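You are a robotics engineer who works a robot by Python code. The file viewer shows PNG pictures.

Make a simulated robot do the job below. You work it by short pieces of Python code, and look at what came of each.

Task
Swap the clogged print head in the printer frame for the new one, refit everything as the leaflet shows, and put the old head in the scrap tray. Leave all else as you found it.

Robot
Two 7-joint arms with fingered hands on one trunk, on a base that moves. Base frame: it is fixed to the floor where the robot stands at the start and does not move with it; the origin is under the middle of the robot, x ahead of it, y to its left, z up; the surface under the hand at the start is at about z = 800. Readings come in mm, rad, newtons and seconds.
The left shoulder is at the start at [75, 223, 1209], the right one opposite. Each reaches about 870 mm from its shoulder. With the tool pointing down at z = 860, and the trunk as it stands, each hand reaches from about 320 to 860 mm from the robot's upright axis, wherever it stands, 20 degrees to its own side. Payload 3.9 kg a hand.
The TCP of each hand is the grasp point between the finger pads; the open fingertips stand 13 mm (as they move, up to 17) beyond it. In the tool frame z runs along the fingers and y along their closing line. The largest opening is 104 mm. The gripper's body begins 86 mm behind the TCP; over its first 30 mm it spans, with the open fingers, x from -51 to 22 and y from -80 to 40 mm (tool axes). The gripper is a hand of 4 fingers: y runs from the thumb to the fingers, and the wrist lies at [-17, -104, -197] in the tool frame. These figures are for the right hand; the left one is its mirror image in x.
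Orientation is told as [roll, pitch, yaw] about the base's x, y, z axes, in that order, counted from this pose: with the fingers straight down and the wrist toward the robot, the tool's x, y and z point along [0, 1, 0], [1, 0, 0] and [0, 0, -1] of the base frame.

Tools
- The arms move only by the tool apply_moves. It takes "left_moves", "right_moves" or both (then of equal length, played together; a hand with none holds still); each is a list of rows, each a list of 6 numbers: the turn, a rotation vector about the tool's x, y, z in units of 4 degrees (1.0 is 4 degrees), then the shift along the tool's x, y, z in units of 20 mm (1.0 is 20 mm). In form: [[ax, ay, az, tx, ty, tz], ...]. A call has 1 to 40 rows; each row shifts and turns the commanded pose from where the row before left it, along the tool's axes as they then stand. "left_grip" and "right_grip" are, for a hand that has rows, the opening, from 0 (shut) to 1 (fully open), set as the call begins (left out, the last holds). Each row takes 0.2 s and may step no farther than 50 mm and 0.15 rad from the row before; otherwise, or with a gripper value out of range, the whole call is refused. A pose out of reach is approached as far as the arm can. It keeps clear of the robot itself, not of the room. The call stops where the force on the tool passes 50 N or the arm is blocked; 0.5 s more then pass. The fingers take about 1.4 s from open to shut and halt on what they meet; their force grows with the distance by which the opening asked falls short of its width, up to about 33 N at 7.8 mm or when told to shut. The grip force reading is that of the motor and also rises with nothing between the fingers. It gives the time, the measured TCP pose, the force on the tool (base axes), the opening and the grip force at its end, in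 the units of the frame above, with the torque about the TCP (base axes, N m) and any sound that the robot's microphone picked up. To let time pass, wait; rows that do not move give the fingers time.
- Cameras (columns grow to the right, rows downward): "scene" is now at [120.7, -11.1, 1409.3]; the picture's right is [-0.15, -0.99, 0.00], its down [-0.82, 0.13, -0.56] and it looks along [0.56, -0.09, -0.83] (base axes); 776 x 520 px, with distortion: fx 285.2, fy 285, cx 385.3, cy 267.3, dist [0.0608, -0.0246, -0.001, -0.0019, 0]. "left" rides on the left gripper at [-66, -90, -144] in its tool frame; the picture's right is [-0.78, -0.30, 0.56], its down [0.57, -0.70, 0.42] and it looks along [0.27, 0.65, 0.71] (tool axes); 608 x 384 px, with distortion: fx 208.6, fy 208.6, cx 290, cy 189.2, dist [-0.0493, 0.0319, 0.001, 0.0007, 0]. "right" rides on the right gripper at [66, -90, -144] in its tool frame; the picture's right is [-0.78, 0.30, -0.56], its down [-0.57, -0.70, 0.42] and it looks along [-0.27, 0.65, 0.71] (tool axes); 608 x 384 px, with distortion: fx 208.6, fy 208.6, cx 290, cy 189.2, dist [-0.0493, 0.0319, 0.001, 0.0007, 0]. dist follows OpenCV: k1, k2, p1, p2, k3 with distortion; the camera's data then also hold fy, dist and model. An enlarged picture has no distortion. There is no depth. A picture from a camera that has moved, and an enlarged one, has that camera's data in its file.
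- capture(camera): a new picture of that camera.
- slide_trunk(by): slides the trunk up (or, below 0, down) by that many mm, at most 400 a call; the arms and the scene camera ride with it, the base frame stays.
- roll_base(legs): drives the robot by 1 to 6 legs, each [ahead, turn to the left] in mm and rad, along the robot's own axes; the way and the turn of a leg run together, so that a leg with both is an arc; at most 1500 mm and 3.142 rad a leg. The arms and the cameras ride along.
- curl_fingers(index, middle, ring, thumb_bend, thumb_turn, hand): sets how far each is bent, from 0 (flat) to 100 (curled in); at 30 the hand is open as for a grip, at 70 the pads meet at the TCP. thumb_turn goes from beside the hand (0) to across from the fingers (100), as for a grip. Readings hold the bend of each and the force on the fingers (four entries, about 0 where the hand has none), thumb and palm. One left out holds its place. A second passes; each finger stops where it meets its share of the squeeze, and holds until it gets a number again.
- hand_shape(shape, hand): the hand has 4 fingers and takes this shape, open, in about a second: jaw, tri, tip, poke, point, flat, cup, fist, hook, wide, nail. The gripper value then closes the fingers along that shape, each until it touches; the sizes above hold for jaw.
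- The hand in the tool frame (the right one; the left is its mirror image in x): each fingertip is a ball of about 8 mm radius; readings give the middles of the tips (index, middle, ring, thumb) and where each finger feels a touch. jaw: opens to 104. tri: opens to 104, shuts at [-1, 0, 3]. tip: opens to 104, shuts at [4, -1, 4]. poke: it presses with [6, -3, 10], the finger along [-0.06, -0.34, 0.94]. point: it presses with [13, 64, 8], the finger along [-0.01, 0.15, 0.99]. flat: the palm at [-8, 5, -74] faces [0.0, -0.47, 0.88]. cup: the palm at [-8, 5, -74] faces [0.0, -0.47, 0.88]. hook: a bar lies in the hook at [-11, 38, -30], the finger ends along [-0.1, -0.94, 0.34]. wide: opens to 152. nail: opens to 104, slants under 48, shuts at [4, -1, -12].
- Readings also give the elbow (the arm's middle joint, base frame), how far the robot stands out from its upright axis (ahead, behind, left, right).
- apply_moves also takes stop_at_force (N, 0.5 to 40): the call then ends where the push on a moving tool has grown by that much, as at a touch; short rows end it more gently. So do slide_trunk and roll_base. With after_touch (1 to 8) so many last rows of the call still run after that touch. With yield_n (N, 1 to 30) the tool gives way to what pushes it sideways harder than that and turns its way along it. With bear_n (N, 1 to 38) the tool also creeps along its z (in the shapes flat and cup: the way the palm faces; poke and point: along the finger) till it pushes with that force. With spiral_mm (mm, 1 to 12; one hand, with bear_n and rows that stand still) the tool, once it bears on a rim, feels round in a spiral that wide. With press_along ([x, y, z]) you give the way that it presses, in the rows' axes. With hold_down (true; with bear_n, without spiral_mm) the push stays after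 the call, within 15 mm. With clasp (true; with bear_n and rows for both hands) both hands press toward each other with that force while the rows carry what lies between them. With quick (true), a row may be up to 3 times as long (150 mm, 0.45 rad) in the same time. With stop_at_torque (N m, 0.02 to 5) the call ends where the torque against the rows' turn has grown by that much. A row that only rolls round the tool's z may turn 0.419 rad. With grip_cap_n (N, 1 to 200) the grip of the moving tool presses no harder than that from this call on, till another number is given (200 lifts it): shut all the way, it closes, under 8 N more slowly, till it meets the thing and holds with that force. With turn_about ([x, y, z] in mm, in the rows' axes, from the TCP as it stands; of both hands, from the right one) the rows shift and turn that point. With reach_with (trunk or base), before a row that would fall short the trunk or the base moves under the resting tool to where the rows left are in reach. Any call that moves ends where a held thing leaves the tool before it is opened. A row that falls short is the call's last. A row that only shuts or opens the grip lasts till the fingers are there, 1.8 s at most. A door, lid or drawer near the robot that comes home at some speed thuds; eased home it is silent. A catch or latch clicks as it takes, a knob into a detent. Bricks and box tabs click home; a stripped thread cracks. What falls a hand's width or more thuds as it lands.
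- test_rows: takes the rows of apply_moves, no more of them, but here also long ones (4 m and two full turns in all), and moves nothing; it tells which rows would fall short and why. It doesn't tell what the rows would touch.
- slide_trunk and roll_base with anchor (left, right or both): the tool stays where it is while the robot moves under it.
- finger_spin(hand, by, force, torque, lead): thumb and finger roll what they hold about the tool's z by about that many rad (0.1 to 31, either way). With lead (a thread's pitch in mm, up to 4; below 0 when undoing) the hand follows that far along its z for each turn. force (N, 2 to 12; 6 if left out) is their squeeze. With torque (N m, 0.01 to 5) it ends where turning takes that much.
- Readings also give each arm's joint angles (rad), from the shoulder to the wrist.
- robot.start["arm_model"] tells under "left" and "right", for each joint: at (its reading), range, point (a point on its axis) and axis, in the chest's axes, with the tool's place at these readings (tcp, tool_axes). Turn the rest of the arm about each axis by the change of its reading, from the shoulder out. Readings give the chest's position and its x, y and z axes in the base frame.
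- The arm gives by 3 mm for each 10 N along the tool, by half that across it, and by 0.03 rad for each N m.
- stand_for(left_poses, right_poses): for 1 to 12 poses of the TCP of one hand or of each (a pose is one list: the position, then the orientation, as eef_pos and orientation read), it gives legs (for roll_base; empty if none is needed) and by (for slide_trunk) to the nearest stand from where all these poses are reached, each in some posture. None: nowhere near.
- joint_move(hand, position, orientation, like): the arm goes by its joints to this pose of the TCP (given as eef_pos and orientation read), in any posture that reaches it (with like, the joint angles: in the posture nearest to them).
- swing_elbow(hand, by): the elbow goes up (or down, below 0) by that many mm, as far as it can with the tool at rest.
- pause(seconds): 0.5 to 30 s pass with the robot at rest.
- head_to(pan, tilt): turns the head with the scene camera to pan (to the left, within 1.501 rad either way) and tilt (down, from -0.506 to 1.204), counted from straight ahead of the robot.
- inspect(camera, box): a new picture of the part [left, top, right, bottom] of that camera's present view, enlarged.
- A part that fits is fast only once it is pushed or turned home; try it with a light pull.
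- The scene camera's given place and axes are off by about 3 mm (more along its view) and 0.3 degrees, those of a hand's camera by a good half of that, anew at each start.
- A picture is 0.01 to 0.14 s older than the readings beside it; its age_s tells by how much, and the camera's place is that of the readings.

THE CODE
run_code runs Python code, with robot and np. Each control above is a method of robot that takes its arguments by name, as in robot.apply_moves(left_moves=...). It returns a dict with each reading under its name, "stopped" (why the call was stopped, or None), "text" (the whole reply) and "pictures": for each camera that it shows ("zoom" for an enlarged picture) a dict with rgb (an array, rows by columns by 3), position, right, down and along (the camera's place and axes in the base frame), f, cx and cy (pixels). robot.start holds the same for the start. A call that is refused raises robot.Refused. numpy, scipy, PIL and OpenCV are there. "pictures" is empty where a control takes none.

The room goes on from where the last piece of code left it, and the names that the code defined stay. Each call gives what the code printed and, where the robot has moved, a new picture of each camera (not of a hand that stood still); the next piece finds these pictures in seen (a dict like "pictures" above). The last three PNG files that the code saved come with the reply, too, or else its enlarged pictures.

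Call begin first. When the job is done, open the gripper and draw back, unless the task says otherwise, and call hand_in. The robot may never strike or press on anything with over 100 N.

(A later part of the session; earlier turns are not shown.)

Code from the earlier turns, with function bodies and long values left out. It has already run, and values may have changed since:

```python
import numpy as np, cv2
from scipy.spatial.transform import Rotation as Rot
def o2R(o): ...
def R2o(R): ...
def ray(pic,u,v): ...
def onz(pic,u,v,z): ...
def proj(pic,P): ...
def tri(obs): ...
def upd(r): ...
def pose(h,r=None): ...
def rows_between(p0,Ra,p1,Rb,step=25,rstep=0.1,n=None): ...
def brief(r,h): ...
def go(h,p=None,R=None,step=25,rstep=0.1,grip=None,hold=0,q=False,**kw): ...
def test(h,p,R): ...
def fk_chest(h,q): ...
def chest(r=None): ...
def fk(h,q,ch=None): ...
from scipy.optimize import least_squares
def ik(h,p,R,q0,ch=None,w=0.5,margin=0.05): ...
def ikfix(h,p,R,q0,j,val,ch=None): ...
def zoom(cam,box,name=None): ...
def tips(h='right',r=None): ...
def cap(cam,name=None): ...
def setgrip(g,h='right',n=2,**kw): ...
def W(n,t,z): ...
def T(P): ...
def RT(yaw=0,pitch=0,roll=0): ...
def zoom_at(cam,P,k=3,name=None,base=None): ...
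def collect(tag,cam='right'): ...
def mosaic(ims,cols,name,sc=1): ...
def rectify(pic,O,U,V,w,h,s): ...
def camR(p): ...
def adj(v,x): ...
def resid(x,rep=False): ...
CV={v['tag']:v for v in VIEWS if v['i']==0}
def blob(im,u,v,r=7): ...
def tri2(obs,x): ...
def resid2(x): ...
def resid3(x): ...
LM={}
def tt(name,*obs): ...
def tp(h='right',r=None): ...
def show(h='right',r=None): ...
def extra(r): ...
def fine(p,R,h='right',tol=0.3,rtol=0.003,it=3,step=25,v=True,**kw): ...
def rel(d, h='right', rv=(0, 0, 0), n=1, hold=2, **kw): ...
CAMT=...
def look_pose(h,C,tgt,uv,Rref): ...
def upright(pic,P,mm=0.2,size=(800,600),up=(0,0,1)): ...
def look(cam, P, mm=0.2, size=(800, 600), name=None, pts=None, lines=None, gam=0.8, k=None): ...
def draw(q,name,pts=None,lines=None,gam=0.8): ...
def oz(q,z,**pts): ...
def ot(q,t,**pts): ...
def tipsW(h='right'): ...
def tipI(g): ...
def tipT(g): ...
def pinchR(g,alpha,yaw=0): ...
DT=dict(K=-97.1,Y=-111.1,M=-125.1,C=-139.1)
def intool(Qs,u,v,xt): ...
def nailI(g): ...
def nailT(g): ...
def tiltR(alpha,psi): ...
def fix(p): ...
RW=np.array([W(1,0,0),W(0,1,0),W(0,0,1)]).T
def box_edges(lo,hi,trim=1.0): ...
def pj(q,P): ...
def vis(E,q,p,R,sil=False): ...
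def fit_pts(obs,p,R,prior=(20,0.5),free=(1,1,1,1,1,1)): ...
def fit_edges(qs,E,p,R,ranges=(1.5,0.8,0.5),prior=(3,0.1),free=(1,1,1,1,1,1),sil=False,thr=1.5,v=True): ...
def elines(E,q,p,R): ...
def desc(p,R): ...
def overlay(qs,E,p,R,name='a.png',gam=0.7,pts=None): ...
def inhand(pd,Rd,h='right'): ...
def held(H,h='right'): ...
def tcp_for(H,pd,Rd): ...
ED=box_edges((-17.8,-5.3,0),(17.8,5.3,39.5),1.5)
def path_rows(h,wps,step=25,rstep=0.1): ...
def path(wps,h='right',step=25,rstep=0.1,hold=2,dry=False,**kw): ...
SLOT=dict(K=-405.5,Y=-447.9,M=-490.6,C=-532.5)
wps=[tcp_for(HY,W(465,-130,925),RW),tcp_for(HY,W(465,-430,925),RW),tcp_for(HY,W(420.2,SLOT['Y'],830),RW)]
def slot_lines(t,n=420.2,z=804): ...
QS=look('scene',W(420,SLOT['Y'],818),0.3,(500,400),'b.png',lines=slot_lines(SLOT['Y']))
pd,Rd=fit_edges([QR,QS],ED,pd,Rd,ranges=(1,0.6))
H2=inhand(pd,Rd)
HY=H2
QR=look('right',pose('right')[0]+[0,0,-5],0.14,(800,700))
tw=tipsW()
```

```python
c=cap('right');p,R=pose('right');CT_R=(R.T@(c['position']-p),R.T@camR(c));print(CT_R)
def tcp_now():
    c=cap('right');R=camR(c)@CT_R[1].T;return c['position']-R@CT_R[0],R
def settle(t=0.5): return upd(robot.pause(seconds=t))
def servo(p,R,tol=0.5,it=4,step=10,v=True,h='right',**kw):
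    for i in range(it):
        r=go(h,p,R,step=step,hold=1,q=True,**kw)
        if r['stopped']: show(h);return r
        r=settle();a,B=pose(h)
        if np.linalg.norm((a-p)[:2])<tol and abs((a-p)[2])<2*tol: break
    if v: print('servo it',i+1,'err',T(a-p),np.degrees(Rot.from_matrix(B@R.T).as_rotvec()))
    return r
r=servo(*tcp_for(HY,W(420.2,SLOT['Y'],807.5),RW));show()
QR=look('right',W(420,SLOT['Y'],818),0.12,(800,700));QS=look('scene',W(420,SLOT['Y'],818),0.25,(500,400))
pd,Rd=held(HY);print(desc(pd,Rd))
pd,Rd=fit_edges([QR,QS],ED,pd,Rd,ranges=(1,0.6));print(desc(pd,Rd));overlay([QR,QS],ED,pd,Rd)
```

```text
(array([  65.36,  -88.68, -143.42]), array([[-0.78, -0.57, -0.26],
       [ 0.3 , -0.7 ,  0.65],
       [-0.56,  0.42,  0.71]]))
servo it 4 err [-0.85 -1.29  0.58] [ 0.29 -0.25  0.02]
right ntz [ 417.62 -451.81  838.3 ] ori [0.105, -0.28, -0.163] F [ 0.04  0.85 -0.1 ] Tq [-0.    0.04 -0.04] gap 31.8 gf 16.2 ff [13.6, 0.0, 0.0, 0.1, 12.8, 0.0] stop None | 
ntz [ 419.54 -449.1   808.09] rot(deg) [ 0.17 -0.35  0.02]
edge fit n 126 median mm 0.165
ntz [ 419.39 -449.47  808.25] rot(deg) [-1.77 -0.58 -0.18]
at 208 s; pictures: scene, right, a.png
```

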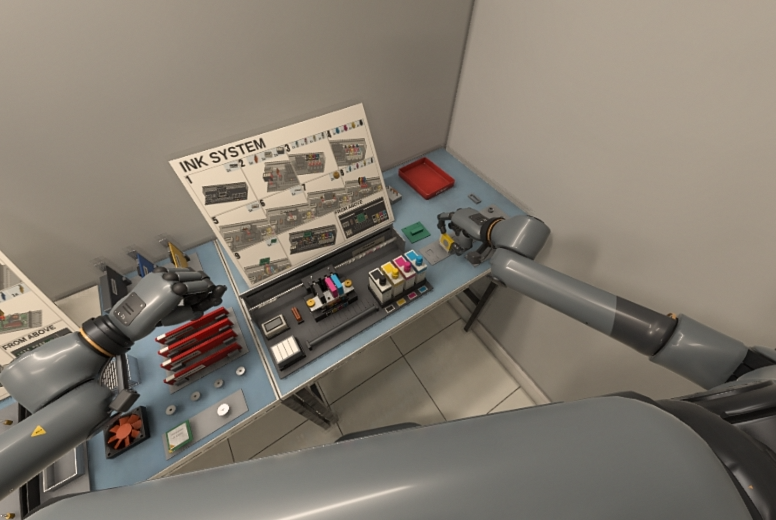

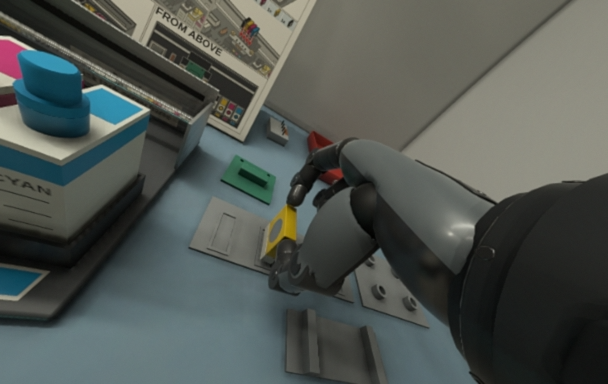

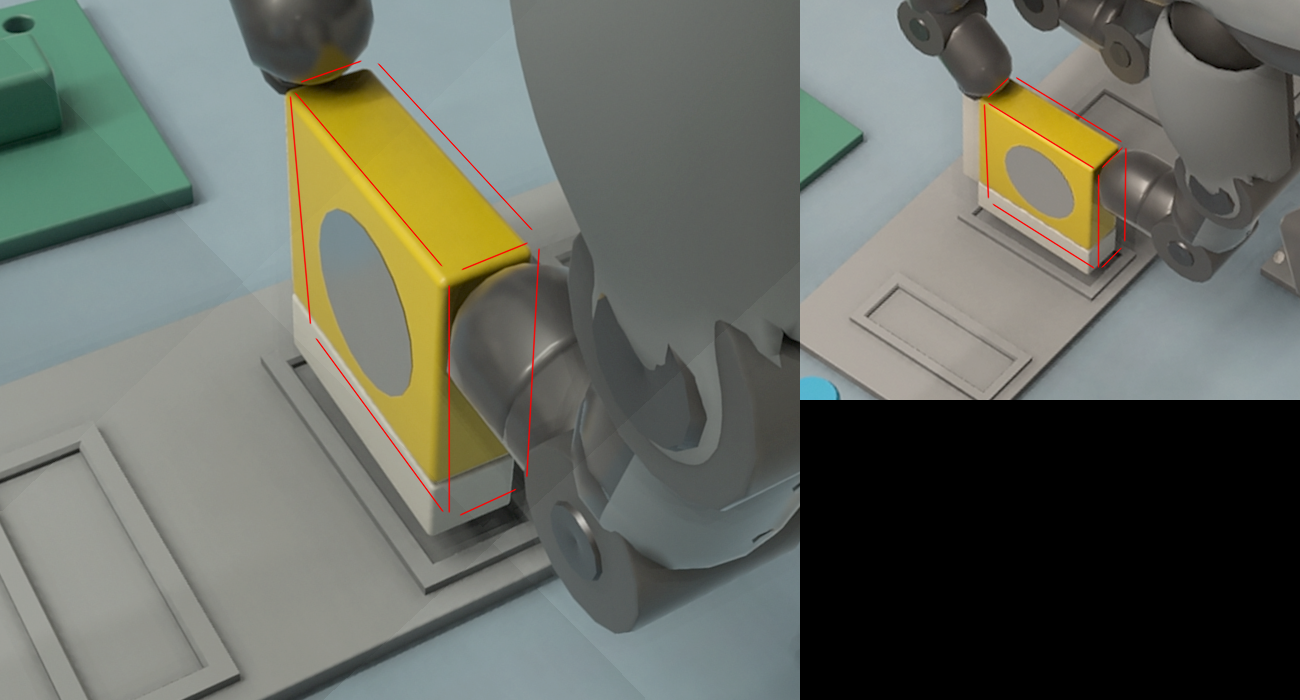

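```python
for t,v in CV.items():
    if v['cam']=='right':
        p,R=v['tcp'];print(t,R.T@(v['position']-p),np.degrees(Rot.from_matrix(CT_R[1].T@R.T@camR(v)).as_rotvec()))
for i in range(3):
    r=settle();c=cap('right');p,R=pose('right');print(p,c['position'],R.T@(c['position']-p),c['age_s'])
print(robot.capture(camera='right')['text'])
```

```text
p0 [  65.38  -86.94 -143.03] [ 0.04  0.33 -0.08]
p1 [  66.58  -89.56 -145.9 ] [ 0.06  0.18 -0.02]
p2 [  66.6   -89.86 -143.52] [-0.02  0.06 -0.1 ]
p3 [  65.11  -89.98 -145.21] [-0.01 -0.05  0.04]
p4 [  66.21  -89.59 -143.09] [-0.03  0.14 -0.08]
p5 [  65.94  -88.77 -144.66] [ 0.09 -0.04 -0.11]
p6 [  65.63  -89.22 -145.65] [ 0.1   0.09 -0.07]
[ 563.1 -247.9  838.3] [ 426.7 -229.   956.6] [  67.    -89.98 -142.73] 0.021
[ 563.1 -247.9  838.3] [ 426.7 -229.   956.6] [  67.    -89.98 -142.73] 0.033
[ 563.1 -247.9  838.3] [ 426.7 -229.   956.6] [  67.    -89.98 -142.73] 0.044
taken
at 210 s; pictures: scene
```

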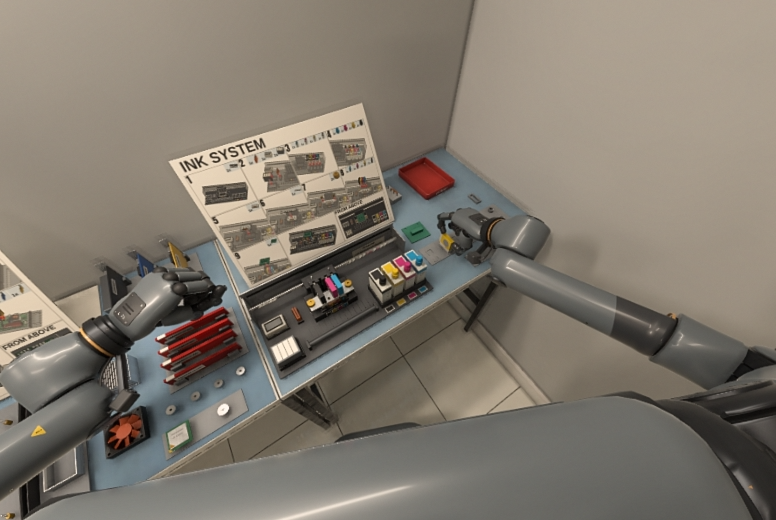

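```python
def reg_pts(q,obs,v=True):
    q0=q['position'].copy()
    def f(x):
        q['position']=q0+x
        return np.r_[np.concatenate([(pj(q,P)[0]-uv)*np.linalg.norm(P-q0)/q['f']/0.15 for P,uv in obs]),x/1.0]
    s=least_squares(f,np.zeros(3));q['position']=q0+s.x
    if v: print('reg',q['cam'],T(s.x),'res',np.round(s.fun[:-3]*0.15,2))
t=SLOT['Y'];t1=SLOT['K']
reg_pts(QR,[(W(398.6,t+8.75,804),(427,588)),(W(441.8,t+8.75,804),(262,355)),(W(441.8,t1-8.75,804),(93,424)),(W(398.6,t1-8.75,804),(240,675))])
reg_pts(QS,[(W(398.6,t+8.75,804),(293,295)),(W(441.8,t+8.75,804),(157,216)),(W(441.8,t1-8.75,804),(97,271)),(W(398.6,t1-8.75,804),(231,357)),(W(441.8,t1+8.75,804),(50,318))])
pd,Rd=fit_pts([(QR,(17.8,5.3,0),(294,340)),(QR,(-17.8,5.3,0),(432,536)),(QR,(17.8,5.3,39.5),(284,94)),(QR,(-17.8,5.3,39.5),(444,281)),(QR,(-17.8,-5.3,39.5),(531,251)),(QR,(-17.8,-5.3,0),(510,503)),(QR,(17.8,-5.3,39.5),(371,67)),(QS,(17.8,5.3,0),(179,203)),(QS,(-17.8,5.3,0),(290,274))],pd,Rd);print(desc(pd,Rd))
pd,Rd=fit_edges([QR,QS],ED,pd,Rd,ranges=(0.8,0.5));print(desc(pd,Rd));overlay([QR,QS],ED,pd,Rd)
```

```text
reg right [0.63 0.27 1.56] res [ 0.22 -0.23  0.61  0.23 -0.27  0.04 -0.56 -0.07]
reg scene [-0.84  0.1   0.11] res [-0.1   0.39  0.65 -0.63 -0.26  0.45 -0.3   0.38  0.02 -0.59]
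pt rms mm 0.19
ntz [ 418.77 -446.22  809.86] rot(deg) [ 0.75 -0.62 -0.5 ]
edge fit n 301 median mm 0.053
ntz [ 419.46 -446.45  808.76] rot(deg) [ 1.16 -0.75 -0.5 ]
at 210 s; pictures: a.png
```

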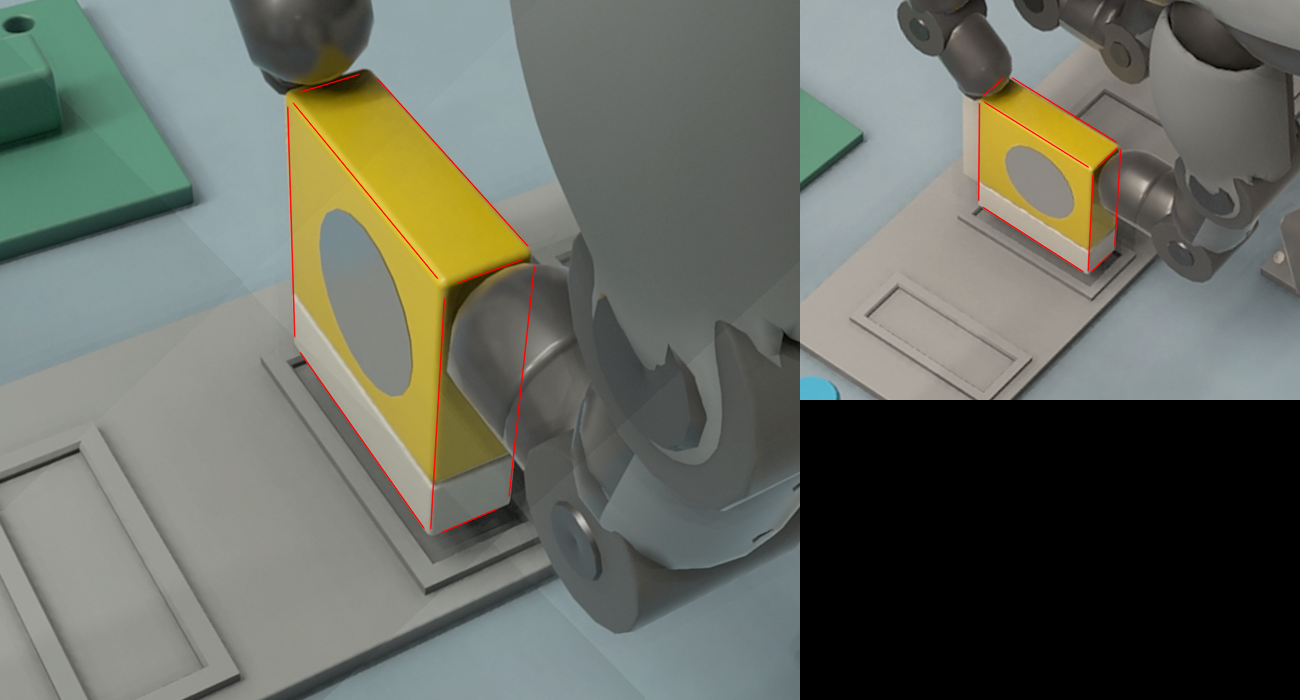

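```python
def mvobj(pd,Rd,pt,Rt,h='right',step=10,hold=2,**kw):
    p,R=pose(h);D=Rt@Rd.T
    return go(h,pt+D@(p-pd),D@R,step=step,hold=hold,q=True,**kw)
r=mvobj(pd,Rd,W(420.2,SLOT['Y'],807),RW);show()
r=rel((0,0,-8),n=16,hold=0,stop_at_force=2.5);show()
QR=look('right',W(420,SLOT['Y'],818),0.12,(800,700),'a.png');QS=look('scene',W(420,SLOT['Y'],818),0.25,(500,400),'b.png')
```

```text
right ntz [ 419.2  -450.43  834.7 ] ori [0.08, -0.272, -0.147] F [ 0.14 -0.17  0.  ] Tq [ 0.01 -0.02  0.  ] gap 31.9 gf 15.8 ff [13.7, 0.0, 0.0, 0.0, 12.7, 0.0] stop None | right joints allow a turn about the tool's z of: [2.443, -0.349]
right ntz [ 421.4  -450.62  830.9 ] ori [0.08, -0.272, -0.147] F [ 0.31 -0.79  0.8 ] Tq [0.01 0.02 0.01] gap 32.5 gf 16.4 ff [14.1, 0.0, 0.1, 0.1, 12.6, 0.1] stop stopped in row 12 (right hand): the force on the tool changed by as much as was asked; the commanded pose now lies on the row's line, as far along as the tool got | right joints allow a turn about the tool's z of: [2.443, -0.349] / stopped in row 12 (right hand): the force on the tool changed by as much as was asked; the commanded pose now lies on the row's line, as far along as the tool got
at 213 s; pictures: scene, right, a.png, b.png
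```

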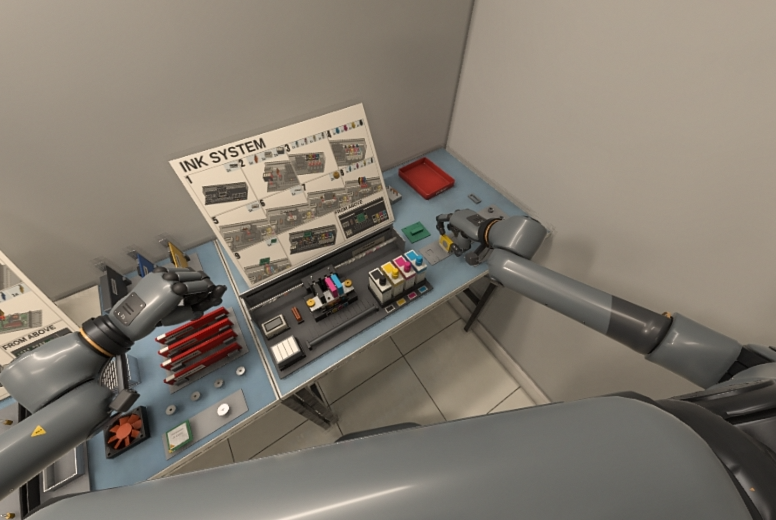

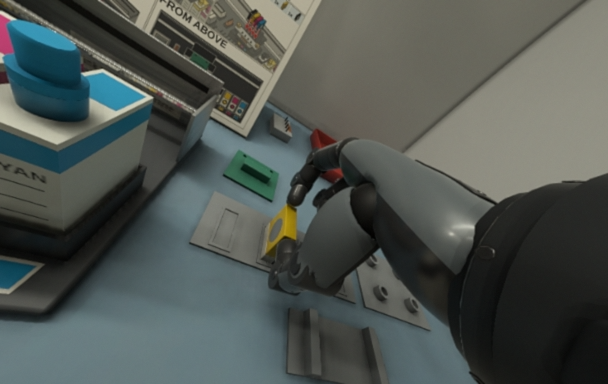

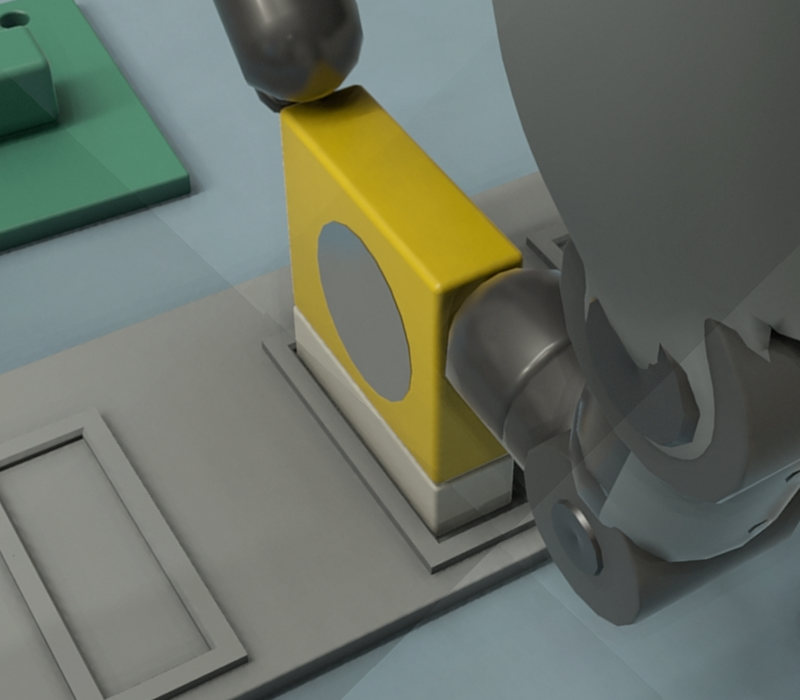

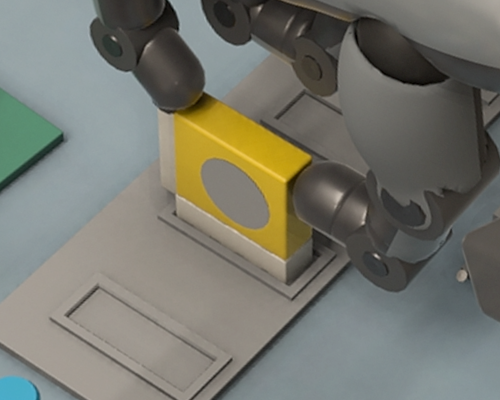

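```python
r=setgrip(0.0,n=3,grip_cap_n=5)
r=setgrip(0.42,n=6);show()
r=rel((0,0,40),n=5,hold=1)
QR=look('right',W(420,SLOT['Y'],818),0.2,(600,500),'c.png')
# dead-reckoned absolute move: average several noisy readings by using the reading only for the big move
Rg=tiltR(20,-8)
def over(name): return W(453.3,DT[name]+1.2,890)-Rg@nailI(43.7)
pg=over('M')
r=path([(W(460,-430,950),Rg),(W(460,-150,950),Rg),(pg+[0,0,30],Rg),(pg+[0,0,6],Rg)],step=25)
QL=look('left',W(432,-125,890),0.1,(900,600),'a.png',gam=0.7,pts=list(LM.values())[:2])
QR=look('right',W(440,-125,890),0.1,(800,700),'b.png',pts=list(LM.values())[:4],gam=0.7)
```

```text
right ntz [ 419.41 -452.7   831.9 ] ori [0.08, -0.272, -0.147] F [ 0.09 -0.8   0.  ] Tq [-0.03  0.   -0.02] gap 43.2 gf 0.0 ff [0.1, 0.1, 0.1, 0.1, 0.0, 0.0] stop None | right joints allow a turn about the tool's z of: [2.443, -0.349]
right ntz [ 430.19 -129.62  884.2 ] ori [0.051, -0.337, -0.148] F [-0.38 -0.38  0.  ] Tq [-0.02  0.03 -0.01] gap 43.2 gf 0.0 ff [0.0, 0.1, 0.0, 0.0, 0.1, 0.1] stop None | right joints allow a turn about the tool's z of: [1.047, -1.571]
at 222 s; pictures: scene, right, c.png, a.png, b.png
```

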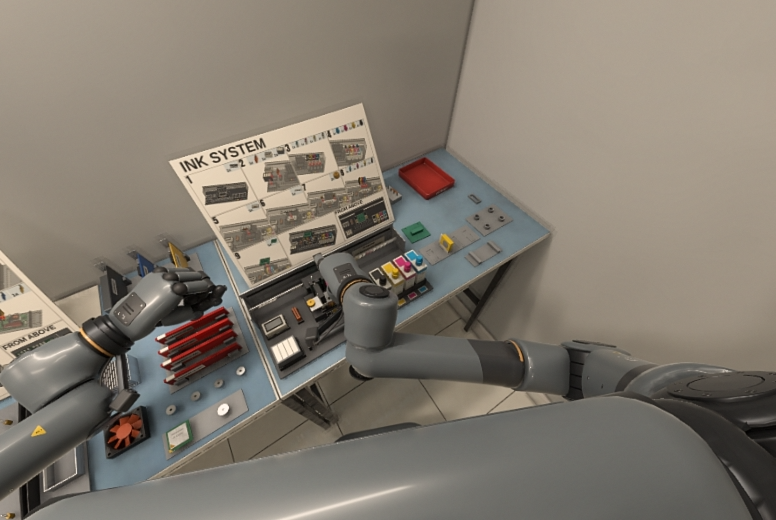

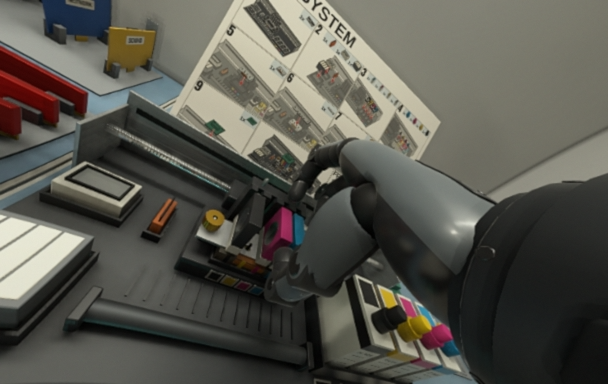

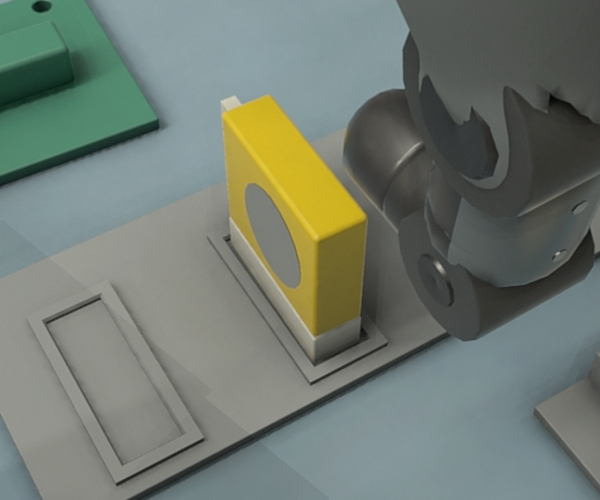

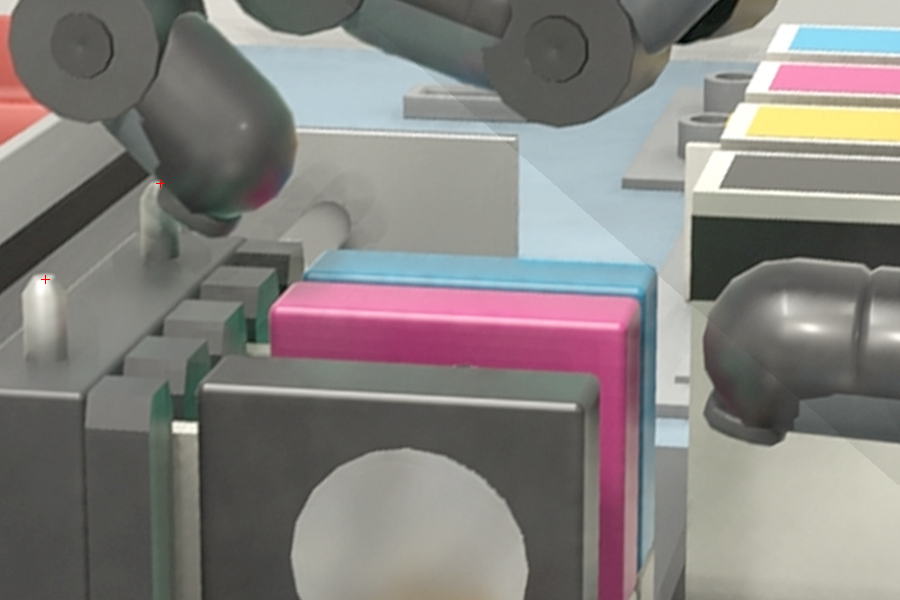

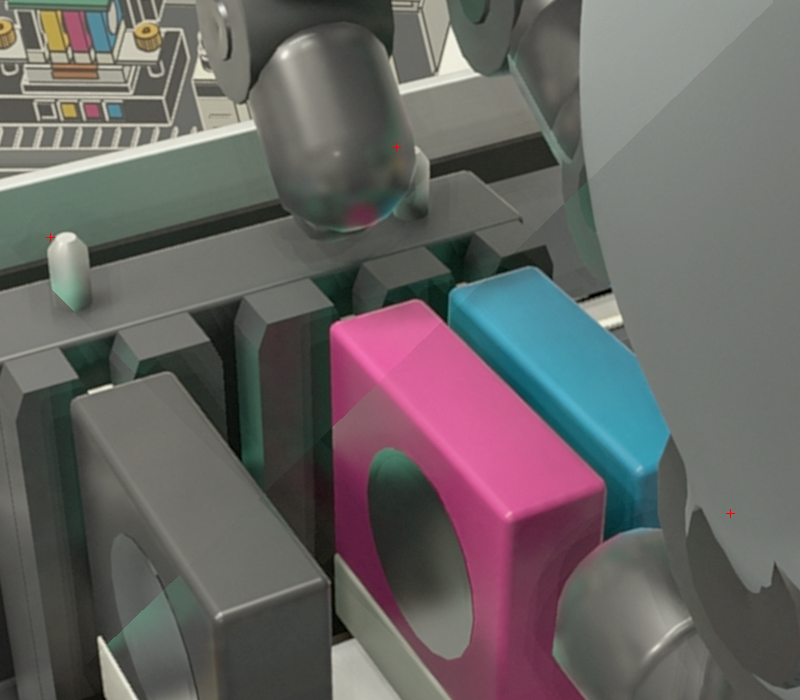

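```python
r=rel((-0.5,0.3,-11),n=11,hold=0,stop_at_force=3);show()
r=setgrip(0.0,n=8,grip_cap_n=8);show();print(tips(),T(tipsW()[[0,3]]))
QL=look('left',W(432,-125,890),0.08,(900,600),'a.png',gam=0.7)
QR=look('right',W(440,-125,890),0.1,(800,700),'b.png',gam=0.7)
```

```text
right ntz [ 430.53 -128.57  875.5 ] ori [0.051, -0.337, -0.148] F [ 0.05 -0.13  0.9 ] Tq [-0.02  0.01 -0.01] gap 43.5 gf 0.0 ff [0.9, 0.0, 0.0, 0.0, 0.0, 0.0] stop stopped in row 11 (right hand): the force on the tool changed by as much as was asked; the commanded pose now lies on the row's line, as far along as the tool got | right joints allow a turn about the tool's z of: [1.047, -1.571] / stopped in row 11 (right hand): the force on the tool changed by as much as was asked; the commanded pose now lies on the row's line, as far along as the tool got
right ntz [ 430.8  -128.47  875.8 ] ori [0.051, -0.337, -0.148] F [ 1.55 -0.45  1.5 ] Tq [ 0.05  0.03 -0.03] gap 34.2 gf 8.3 ff [7.0, 0.0, 0.0, 0.0, 4.9, 0.1] stop None | right joints allow a turn about the tool's z of: [1.047, -1.571]
[[  8.9  25.  -12. ]
 [-10.5  -3.4 -57.1]
 [-30.7  -4.  -63.2]
 [  1.1 -23.5 -13.3]] [[ 451.28 -123.15  895.8 ]
 [ 404.56 -124.13  880.62]]
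at 228 s; pictures: scene, right, a.png, b.png
```

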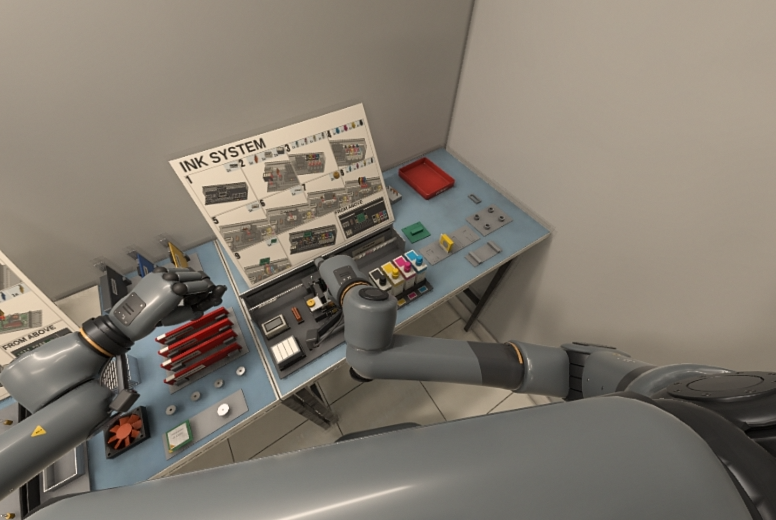

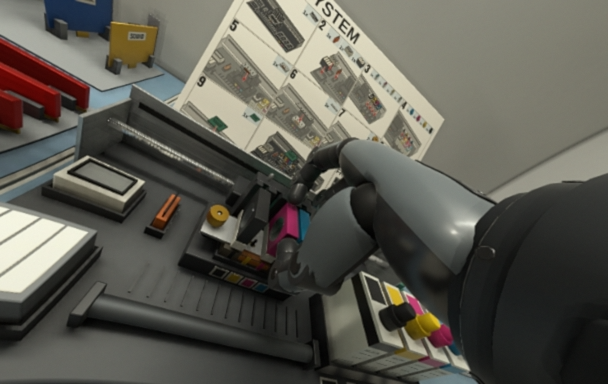

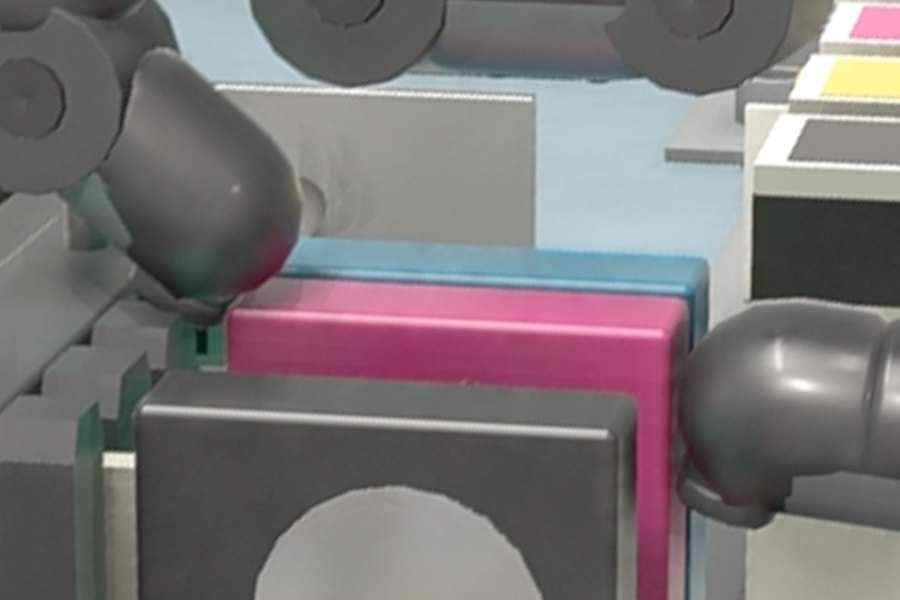

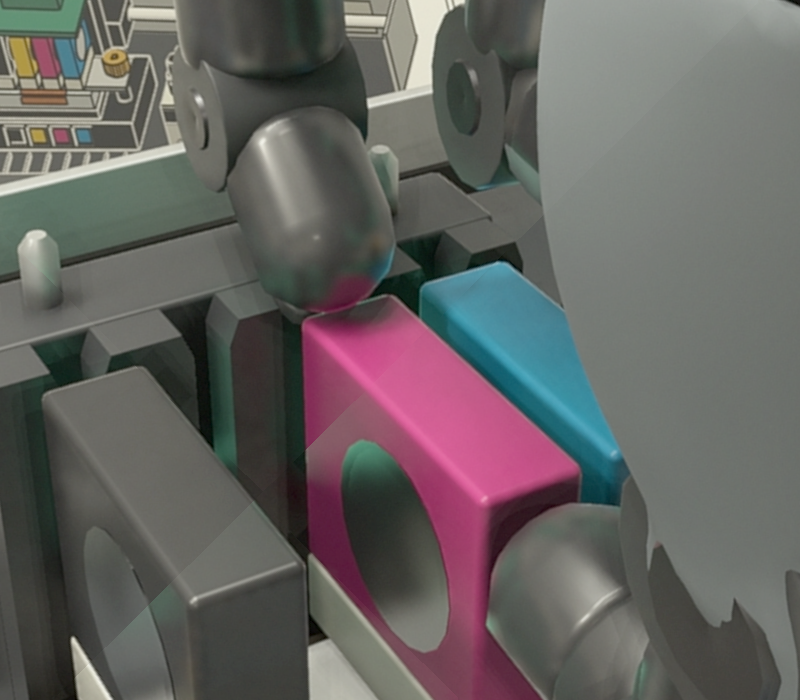

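```python
def pull_damper(cap_n=18):
    r=setgrip(0.0,n=4,grip_cap_n=cap_n);show()
    for i in range(5):
        r=rel((0,0,2),n=2,hold=1);show()
        if 'pop' in r['text'] or r['right_finger_gap']<30: break
    if 'pop' in r['text']:
        r=rel((0,0,12),n=6,hold=1,stop_at_force=6);show()
        if not r['stopped'] and r['right_finger_gap']>29:
            r=rel((0,0,36),n=9,hold=2,stop_at_force=6);show()
pull_damper()
# in-hand pose kept in the camera's own frame, free of reading noise
def incam(q,pd,Rd): return q['Rc'].T@(pd-q['position']),q['Rc'].T@Rd
def fromcam(q,H): return q['position']+q['Rc']@H[0],q['Rc']@H[1]
_look=look
def look(cam,P,*a,**k):
    q=_look(cam,P,*a,**k);b=cap(cam);b['cam']=cam;q['Rc']=camR(fix(b));return q
c=pose('right')[0]+W(0,0,-8)
QL=look('left',c,0.12,(800,700));QR=look('right',c,0.14,(800,700))
pd,Rd=held(HY);pd,Rd=fit_edges([QL,QR],ED,pd,Rd,ranges=(4,2.5,1.5,0.8,0.5));print(desc(pd,Rd))
overlay([QL,QR],ED,pd,Rd,pts=list(LM.values())[:2])
```

```text
right ntz [ 430.7  -128.43  875.7 ] ori [0.05, -0.337, -0.147] F [ 0.44 -0.74  2.  ] Tq [0.05 0.01 0.01] gap 34.0 gf 17.7 ff [15.9, 0.1, 0.0, 0.0, 13.4, 0.1] stop None | right joints allow a turn about the tool's z of: [1.047, -1.571]
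right ntz [ 430.57 -128.48  875.9 ] ori [0.05, -0.333, -0.147] F [ 0.89  2.56 -0.5 ] Tq [ 0.02  0.08 -0.01] gap 33.4 gf 17.9 ff [15.3, 0.0, 0.1, 0.1, 12.6, 0.1] stop None | right joints allow a turn about the tool's z of: [1.047, -1.571]
right ntz [ 429.04 -130.76  878.4 ] ori [0.049, -0.333, -0.145] F [ 1.66  3.31 -4.  ] Tq [-0.03  0.08  0.01] gap 32.8 gf 17.5 ff [14.6, 0.0, 0.1, 0.0, 12.1, 0.0] stop None | right joints allow a turn about the tool's z of: [1.047, -1.571]
right ntz [ 429.12 -129.81  883.1 ] ori [0.049, -0.335, -0.148] F [ 0.57  0.3  -0.3 ] Tq [-0.03 -0.01  0.03] gap 33.2 gf 17.8 ff [15.9, 0.1, 0.1, 0.1, 13.4, 0.1] stop None | right joints allow a turn about the tool's z of: [1.047, -1.571] / heard: pop
right ntz [ 429.22 -129.09  894.1 ] ori [0.049, -0.335, -0.148] F [-0.34 -0.29 -0.2 ] Tq [-0.03 -0.02  0.  ] gap 33.2 gf 17.6 ff [15.3, 0.1, 0.1, 0.0, 13.5, 0.1] stop None | right joints allow a turn about the tool's z of: [1.047, -5.411]
right ntz [ 430.56 -130.76  930.8 ] ori [0.049, -0.335, -0.148] F [-0.63  0.82 -0.3 ] Tq [-0.02  0.01  0.01] gap 33.2 gf 18.4 ff [15.4, 0.0, 0.0, 0.1, 13.6, 0.0] stop None | right joints allow a turn about the tool's z of: [1.047, -5.236]
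edge fit n 319 median mm 0.101
ntz [ 431.83 -127.03  903.33] rot(deg) [-0.89 -1.45 -0.33]
at 235 s; pictures: scene, right, a.png
```

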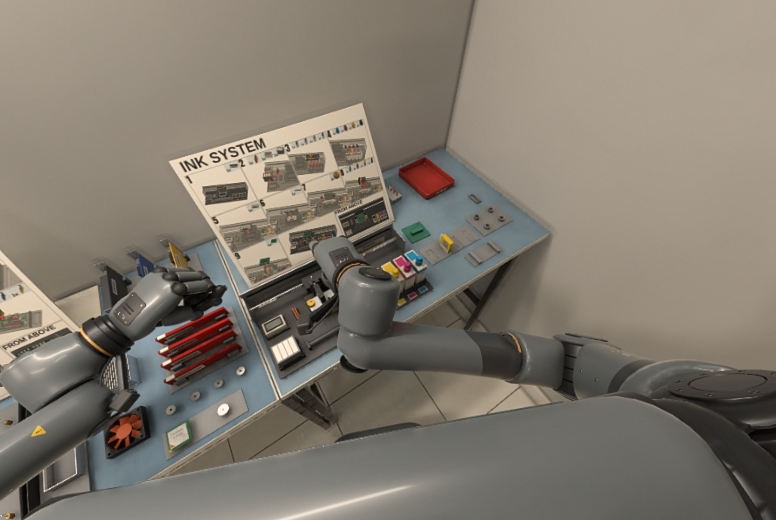

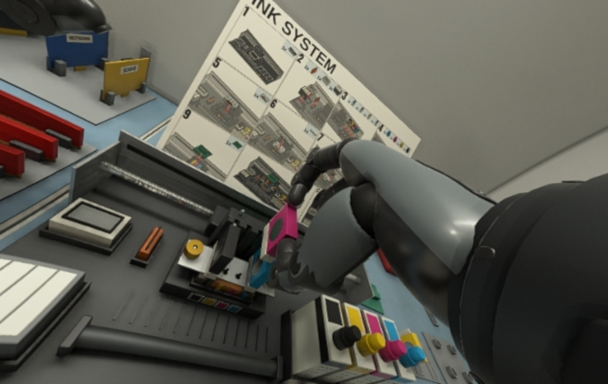

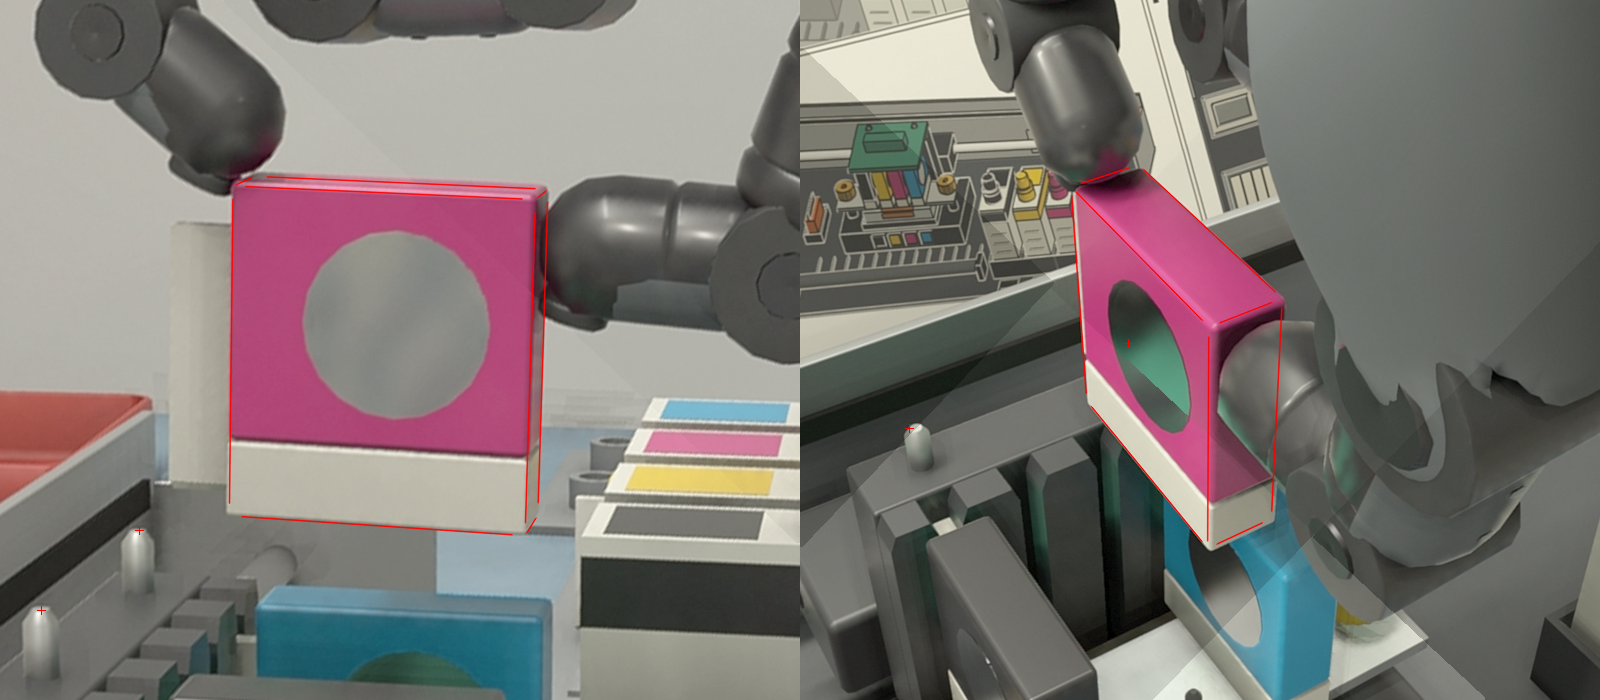

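```python
reg_pts(QL,[(LM['pinL'],(41,608)),(LM['pinR'],(137,530))]);reg_pts(QR,[(LM['pinL'],(116,426))])
pd,Rd=fit_edges([QL,QR],ED,pd,Rd,ranges=(1.5,0.8,0.5));print(desc(pd,Rd))
HC=incam(QR,pd,Rd);HM=inhand(pd,Rd)
wps=[tcp_for(HM,W(465,-140,925),RW),tcp_for(HM,W(465,-480,925),RW),tcp_for(HM,W(420.2,SLOT['M'],870),RW),tcp_for(HM,W(420.2,SLOT['M'],811),RW)]
r=path(wps,step=22,hold=3)
QR=look('right',W(420,SLOT['M'],818),0.12,(800,700));QS=look('scene',W(420,SLOT['M'],818),0.25,(500,400))
pd,Rd=fromcam(QR,HC);print(desc(pd,Rd));overlay([QR,QS],ED,pd,Rd,pts=[W(398.6,SLOT['M']+8.75,804),W(441.8,SLOT['M']+8.75,804)])
```

```text
reg left [-0.21  0.26 -0.06] res [-0.07  0.14  0.07 -0.13]
reg right [ 0.25  1.01 -0.05] res [-0.02  0.01]
edge fit n 358 median mm 0.122
ntz [ 431.6  -126.02  903.33] rot(deg) [-0.95 -1.91  0.48]
right ntz [ 418.06 -494.2   837.9 ] ori [0.062, -0.307, -0.159] F [-0.18  0.08 -0.1 ] Tq [ 0.01  0.01 -0.02] gap 32.6 gf 18.0 ff [15.2, 0.0, 0.0, 0.0, 13.7, 0.1] stop None | right joints allow a turn about the tool's z of: [3.84, -0.349]
ntz [ 419.76 -492.08  810.61] rot(deg) [-0.07 -0.35  0.2 ]
at 240 s; pictures: scene, right, a.png
```

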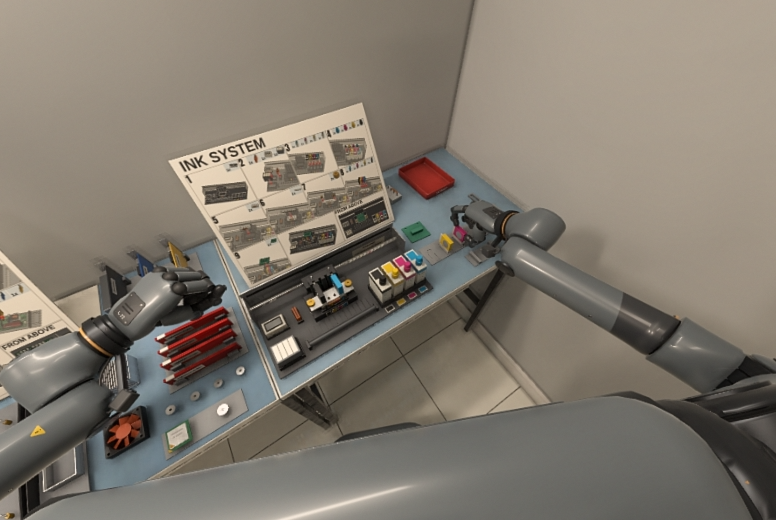

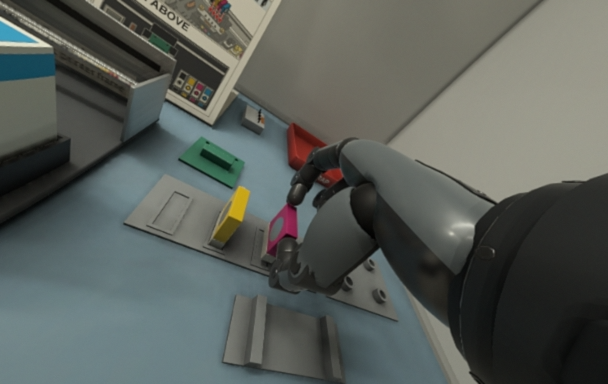

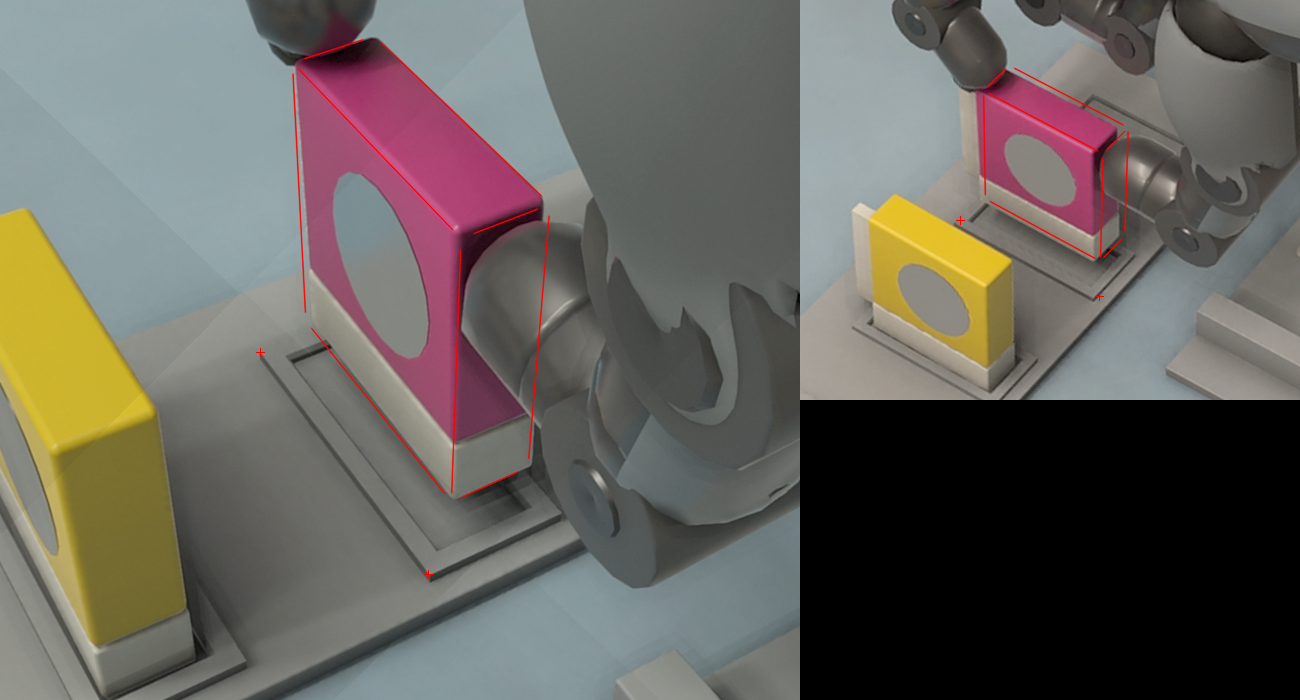

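```python
t=SLOT['M']
reg_pts(QR,[(W(398.6,t+8.75,804),(431,575)),(W(441.8,t+8.75,804),(261,351))]);reg_pts(QS,[(W(398.6,t+8.75,804),(294,297)),(W(441.8,t+8.75,804),(155,224))])
pd,Rd=fromcam(QR,HC);pd,Rd=fit_edges([QR,QS],ED,pd,Rd,ranges=(1.5,0.8,0.5));print(desc(pd,Rd))
r=mvobj(pd,Rd,W(420.2,t,807),RW);show()
r=rel((0,0,-8),n=16,hold=0,stop_at_force=2.5);show()
QR=look('right',W(420,t,818),0.14,(700,600),'a.png')
```

```text
reg right [ 0.55 -0.01 -0.53] res [-0.06 -0.07  0.05  0.08]
reg scene [-0.89 -0.99  0.54] res [-0.06  0.35  0.09 -0.36]
edge fit n 339 median mm 0.105
ntz [ 420.46 -492.97  809.52] rot(deg) [-0.23  0.98 -0.62]
right ntz [ 418.53 -492.11  835.8 ] ori [0.067, -0.32, -0.152] F [-0.18  0.08  0.8 ] Tq [0.   0.01 0.  ] gap 32.6 gf 17.9 ff [15.4, 0.0, 0.0, 0.0, 13.8, 0.0] stop None | right joints allow a turn about the tool's z of: [3.84, -0.349]
right ntz [ 418.53 -491.35  830.6 ] ori [0.067, -0.32, -0.15] F [ 1.83 -0.8   0.6 ] Tq [-0.02 -0.02  0.01] gap 32.8 gf 17.8 ff [16.2, 0.0, 0.0, 0.0, 13.7, 0.1] stop stopped in row 14 (right hand): the force on the tool changed by as much as was asked; the commanded pose now lies on the row's line, as far along as the tool got | right joints allow a turn about the tool's z of: [3.84, -0.349] / stopped in row 14 (right hand): the force on the tool changed by as much as was asked; the commanded pose now lies on the row's line, as far along as the tool got
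at 244 s; pictures: scene, right, a.png
```

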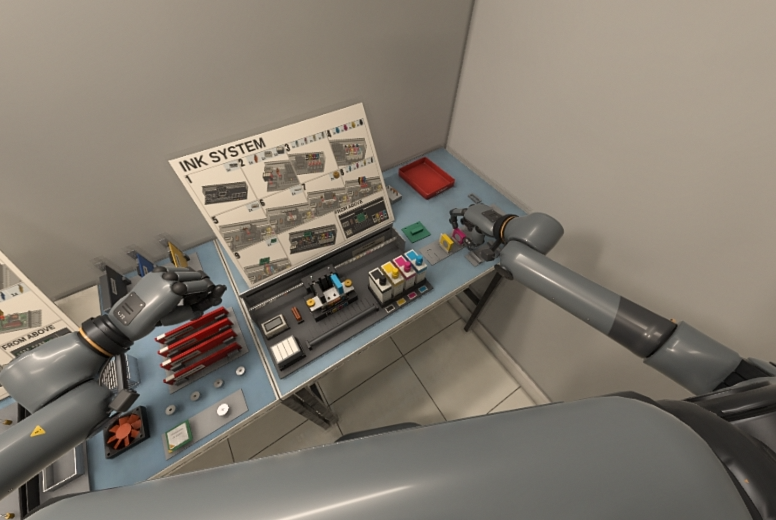

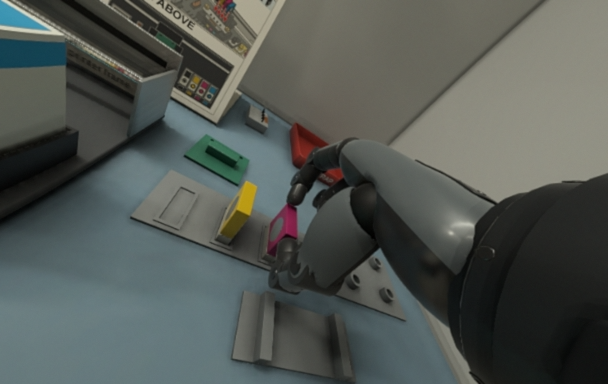

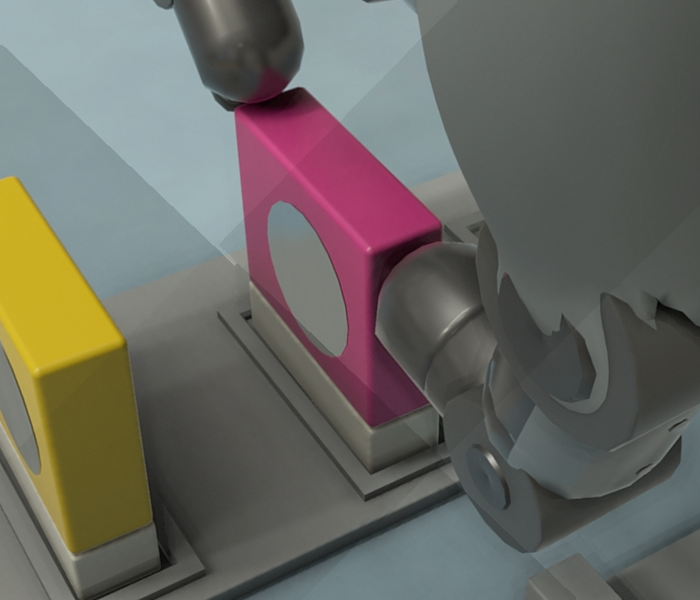

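```python
r=setgrip(0.0,n=3,grip_cap_n=5)
r=setgrip(0.42,n=6);show()
r=rel((0,0,45),n=5,hold=1)
r=setgrip(0.38,n=6);show();print(tips())
Rg=tiltR(23,-12)
pg=W(452.2,DT['C']-0.6,890)-Rg@nailI(39.5);print(T(pg+Rg@nailT(39.5)))
r=path([(W(460,-460,950),Rg),(W(460,-160,950),Rg),(pg+[0,0,30],Rg),(pg+[0,0,18],Rg)],step=25)
QL=look('left',W(432,-139,893),0.1,(900,600),'a.png',gam=0.7,pts=list(LM.values())[:2])
QR=look('right',W(440,-139,893),0.1,(800,700),'b.png',pts=list(LM.values())[:4],gam=0.7)
```

```text
right ntz [ 418.52 -491.13  830.5 ] ori [0.067, -0.32, -0.152] F [ 0.73 -0.32 -0.2 ] Tq [ 0.   -0.02 -0.02] gap 43.6 gf 0.0 ff [0.1, 0.1, 0.1, 0.0, 0.0, 0.0] stop None | right joints allow a turn about the tool's z of: [3.84, -0.349]
right ntz [ 417.23 -492.09  875.9 ] ori [0.067, -0.32, -0.152] F [-0.08  0.58 -0.4 ] Tq [-0.01 -0.03 -0.03] gap 39.8 gf 0.1 ff [0.1, 0.0, 0.0, 0.1, 0.1, 0.0] stop None | right joints allow a turn about the tool's z of: [2.618, -0.349]
[[ 10.5  27.  -11.8]
 [-10.9  -3.5 -46.4]
 [-29.3  -6.9 -54.1]
 [  1.1 -27.9 -12.7]]
[ 411.12 -139.2   872.45]
right ntz [ 431.65 -144.32  896.2 ] ori [0.092, -0.392, -0.227] F [-0.25  0.43 -0.8 ] Tq [ 0.01 -0.02 -0.02] gap 39.8 gf 0.2 ff [0.0, 0.0, 0.0, 0.1, 0.0, 0.1] stop None | right joints allow a turn about the tool's z of: [0.873, -5.76]
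at 255 s; pictures: scene, right, a.png, b.png
```

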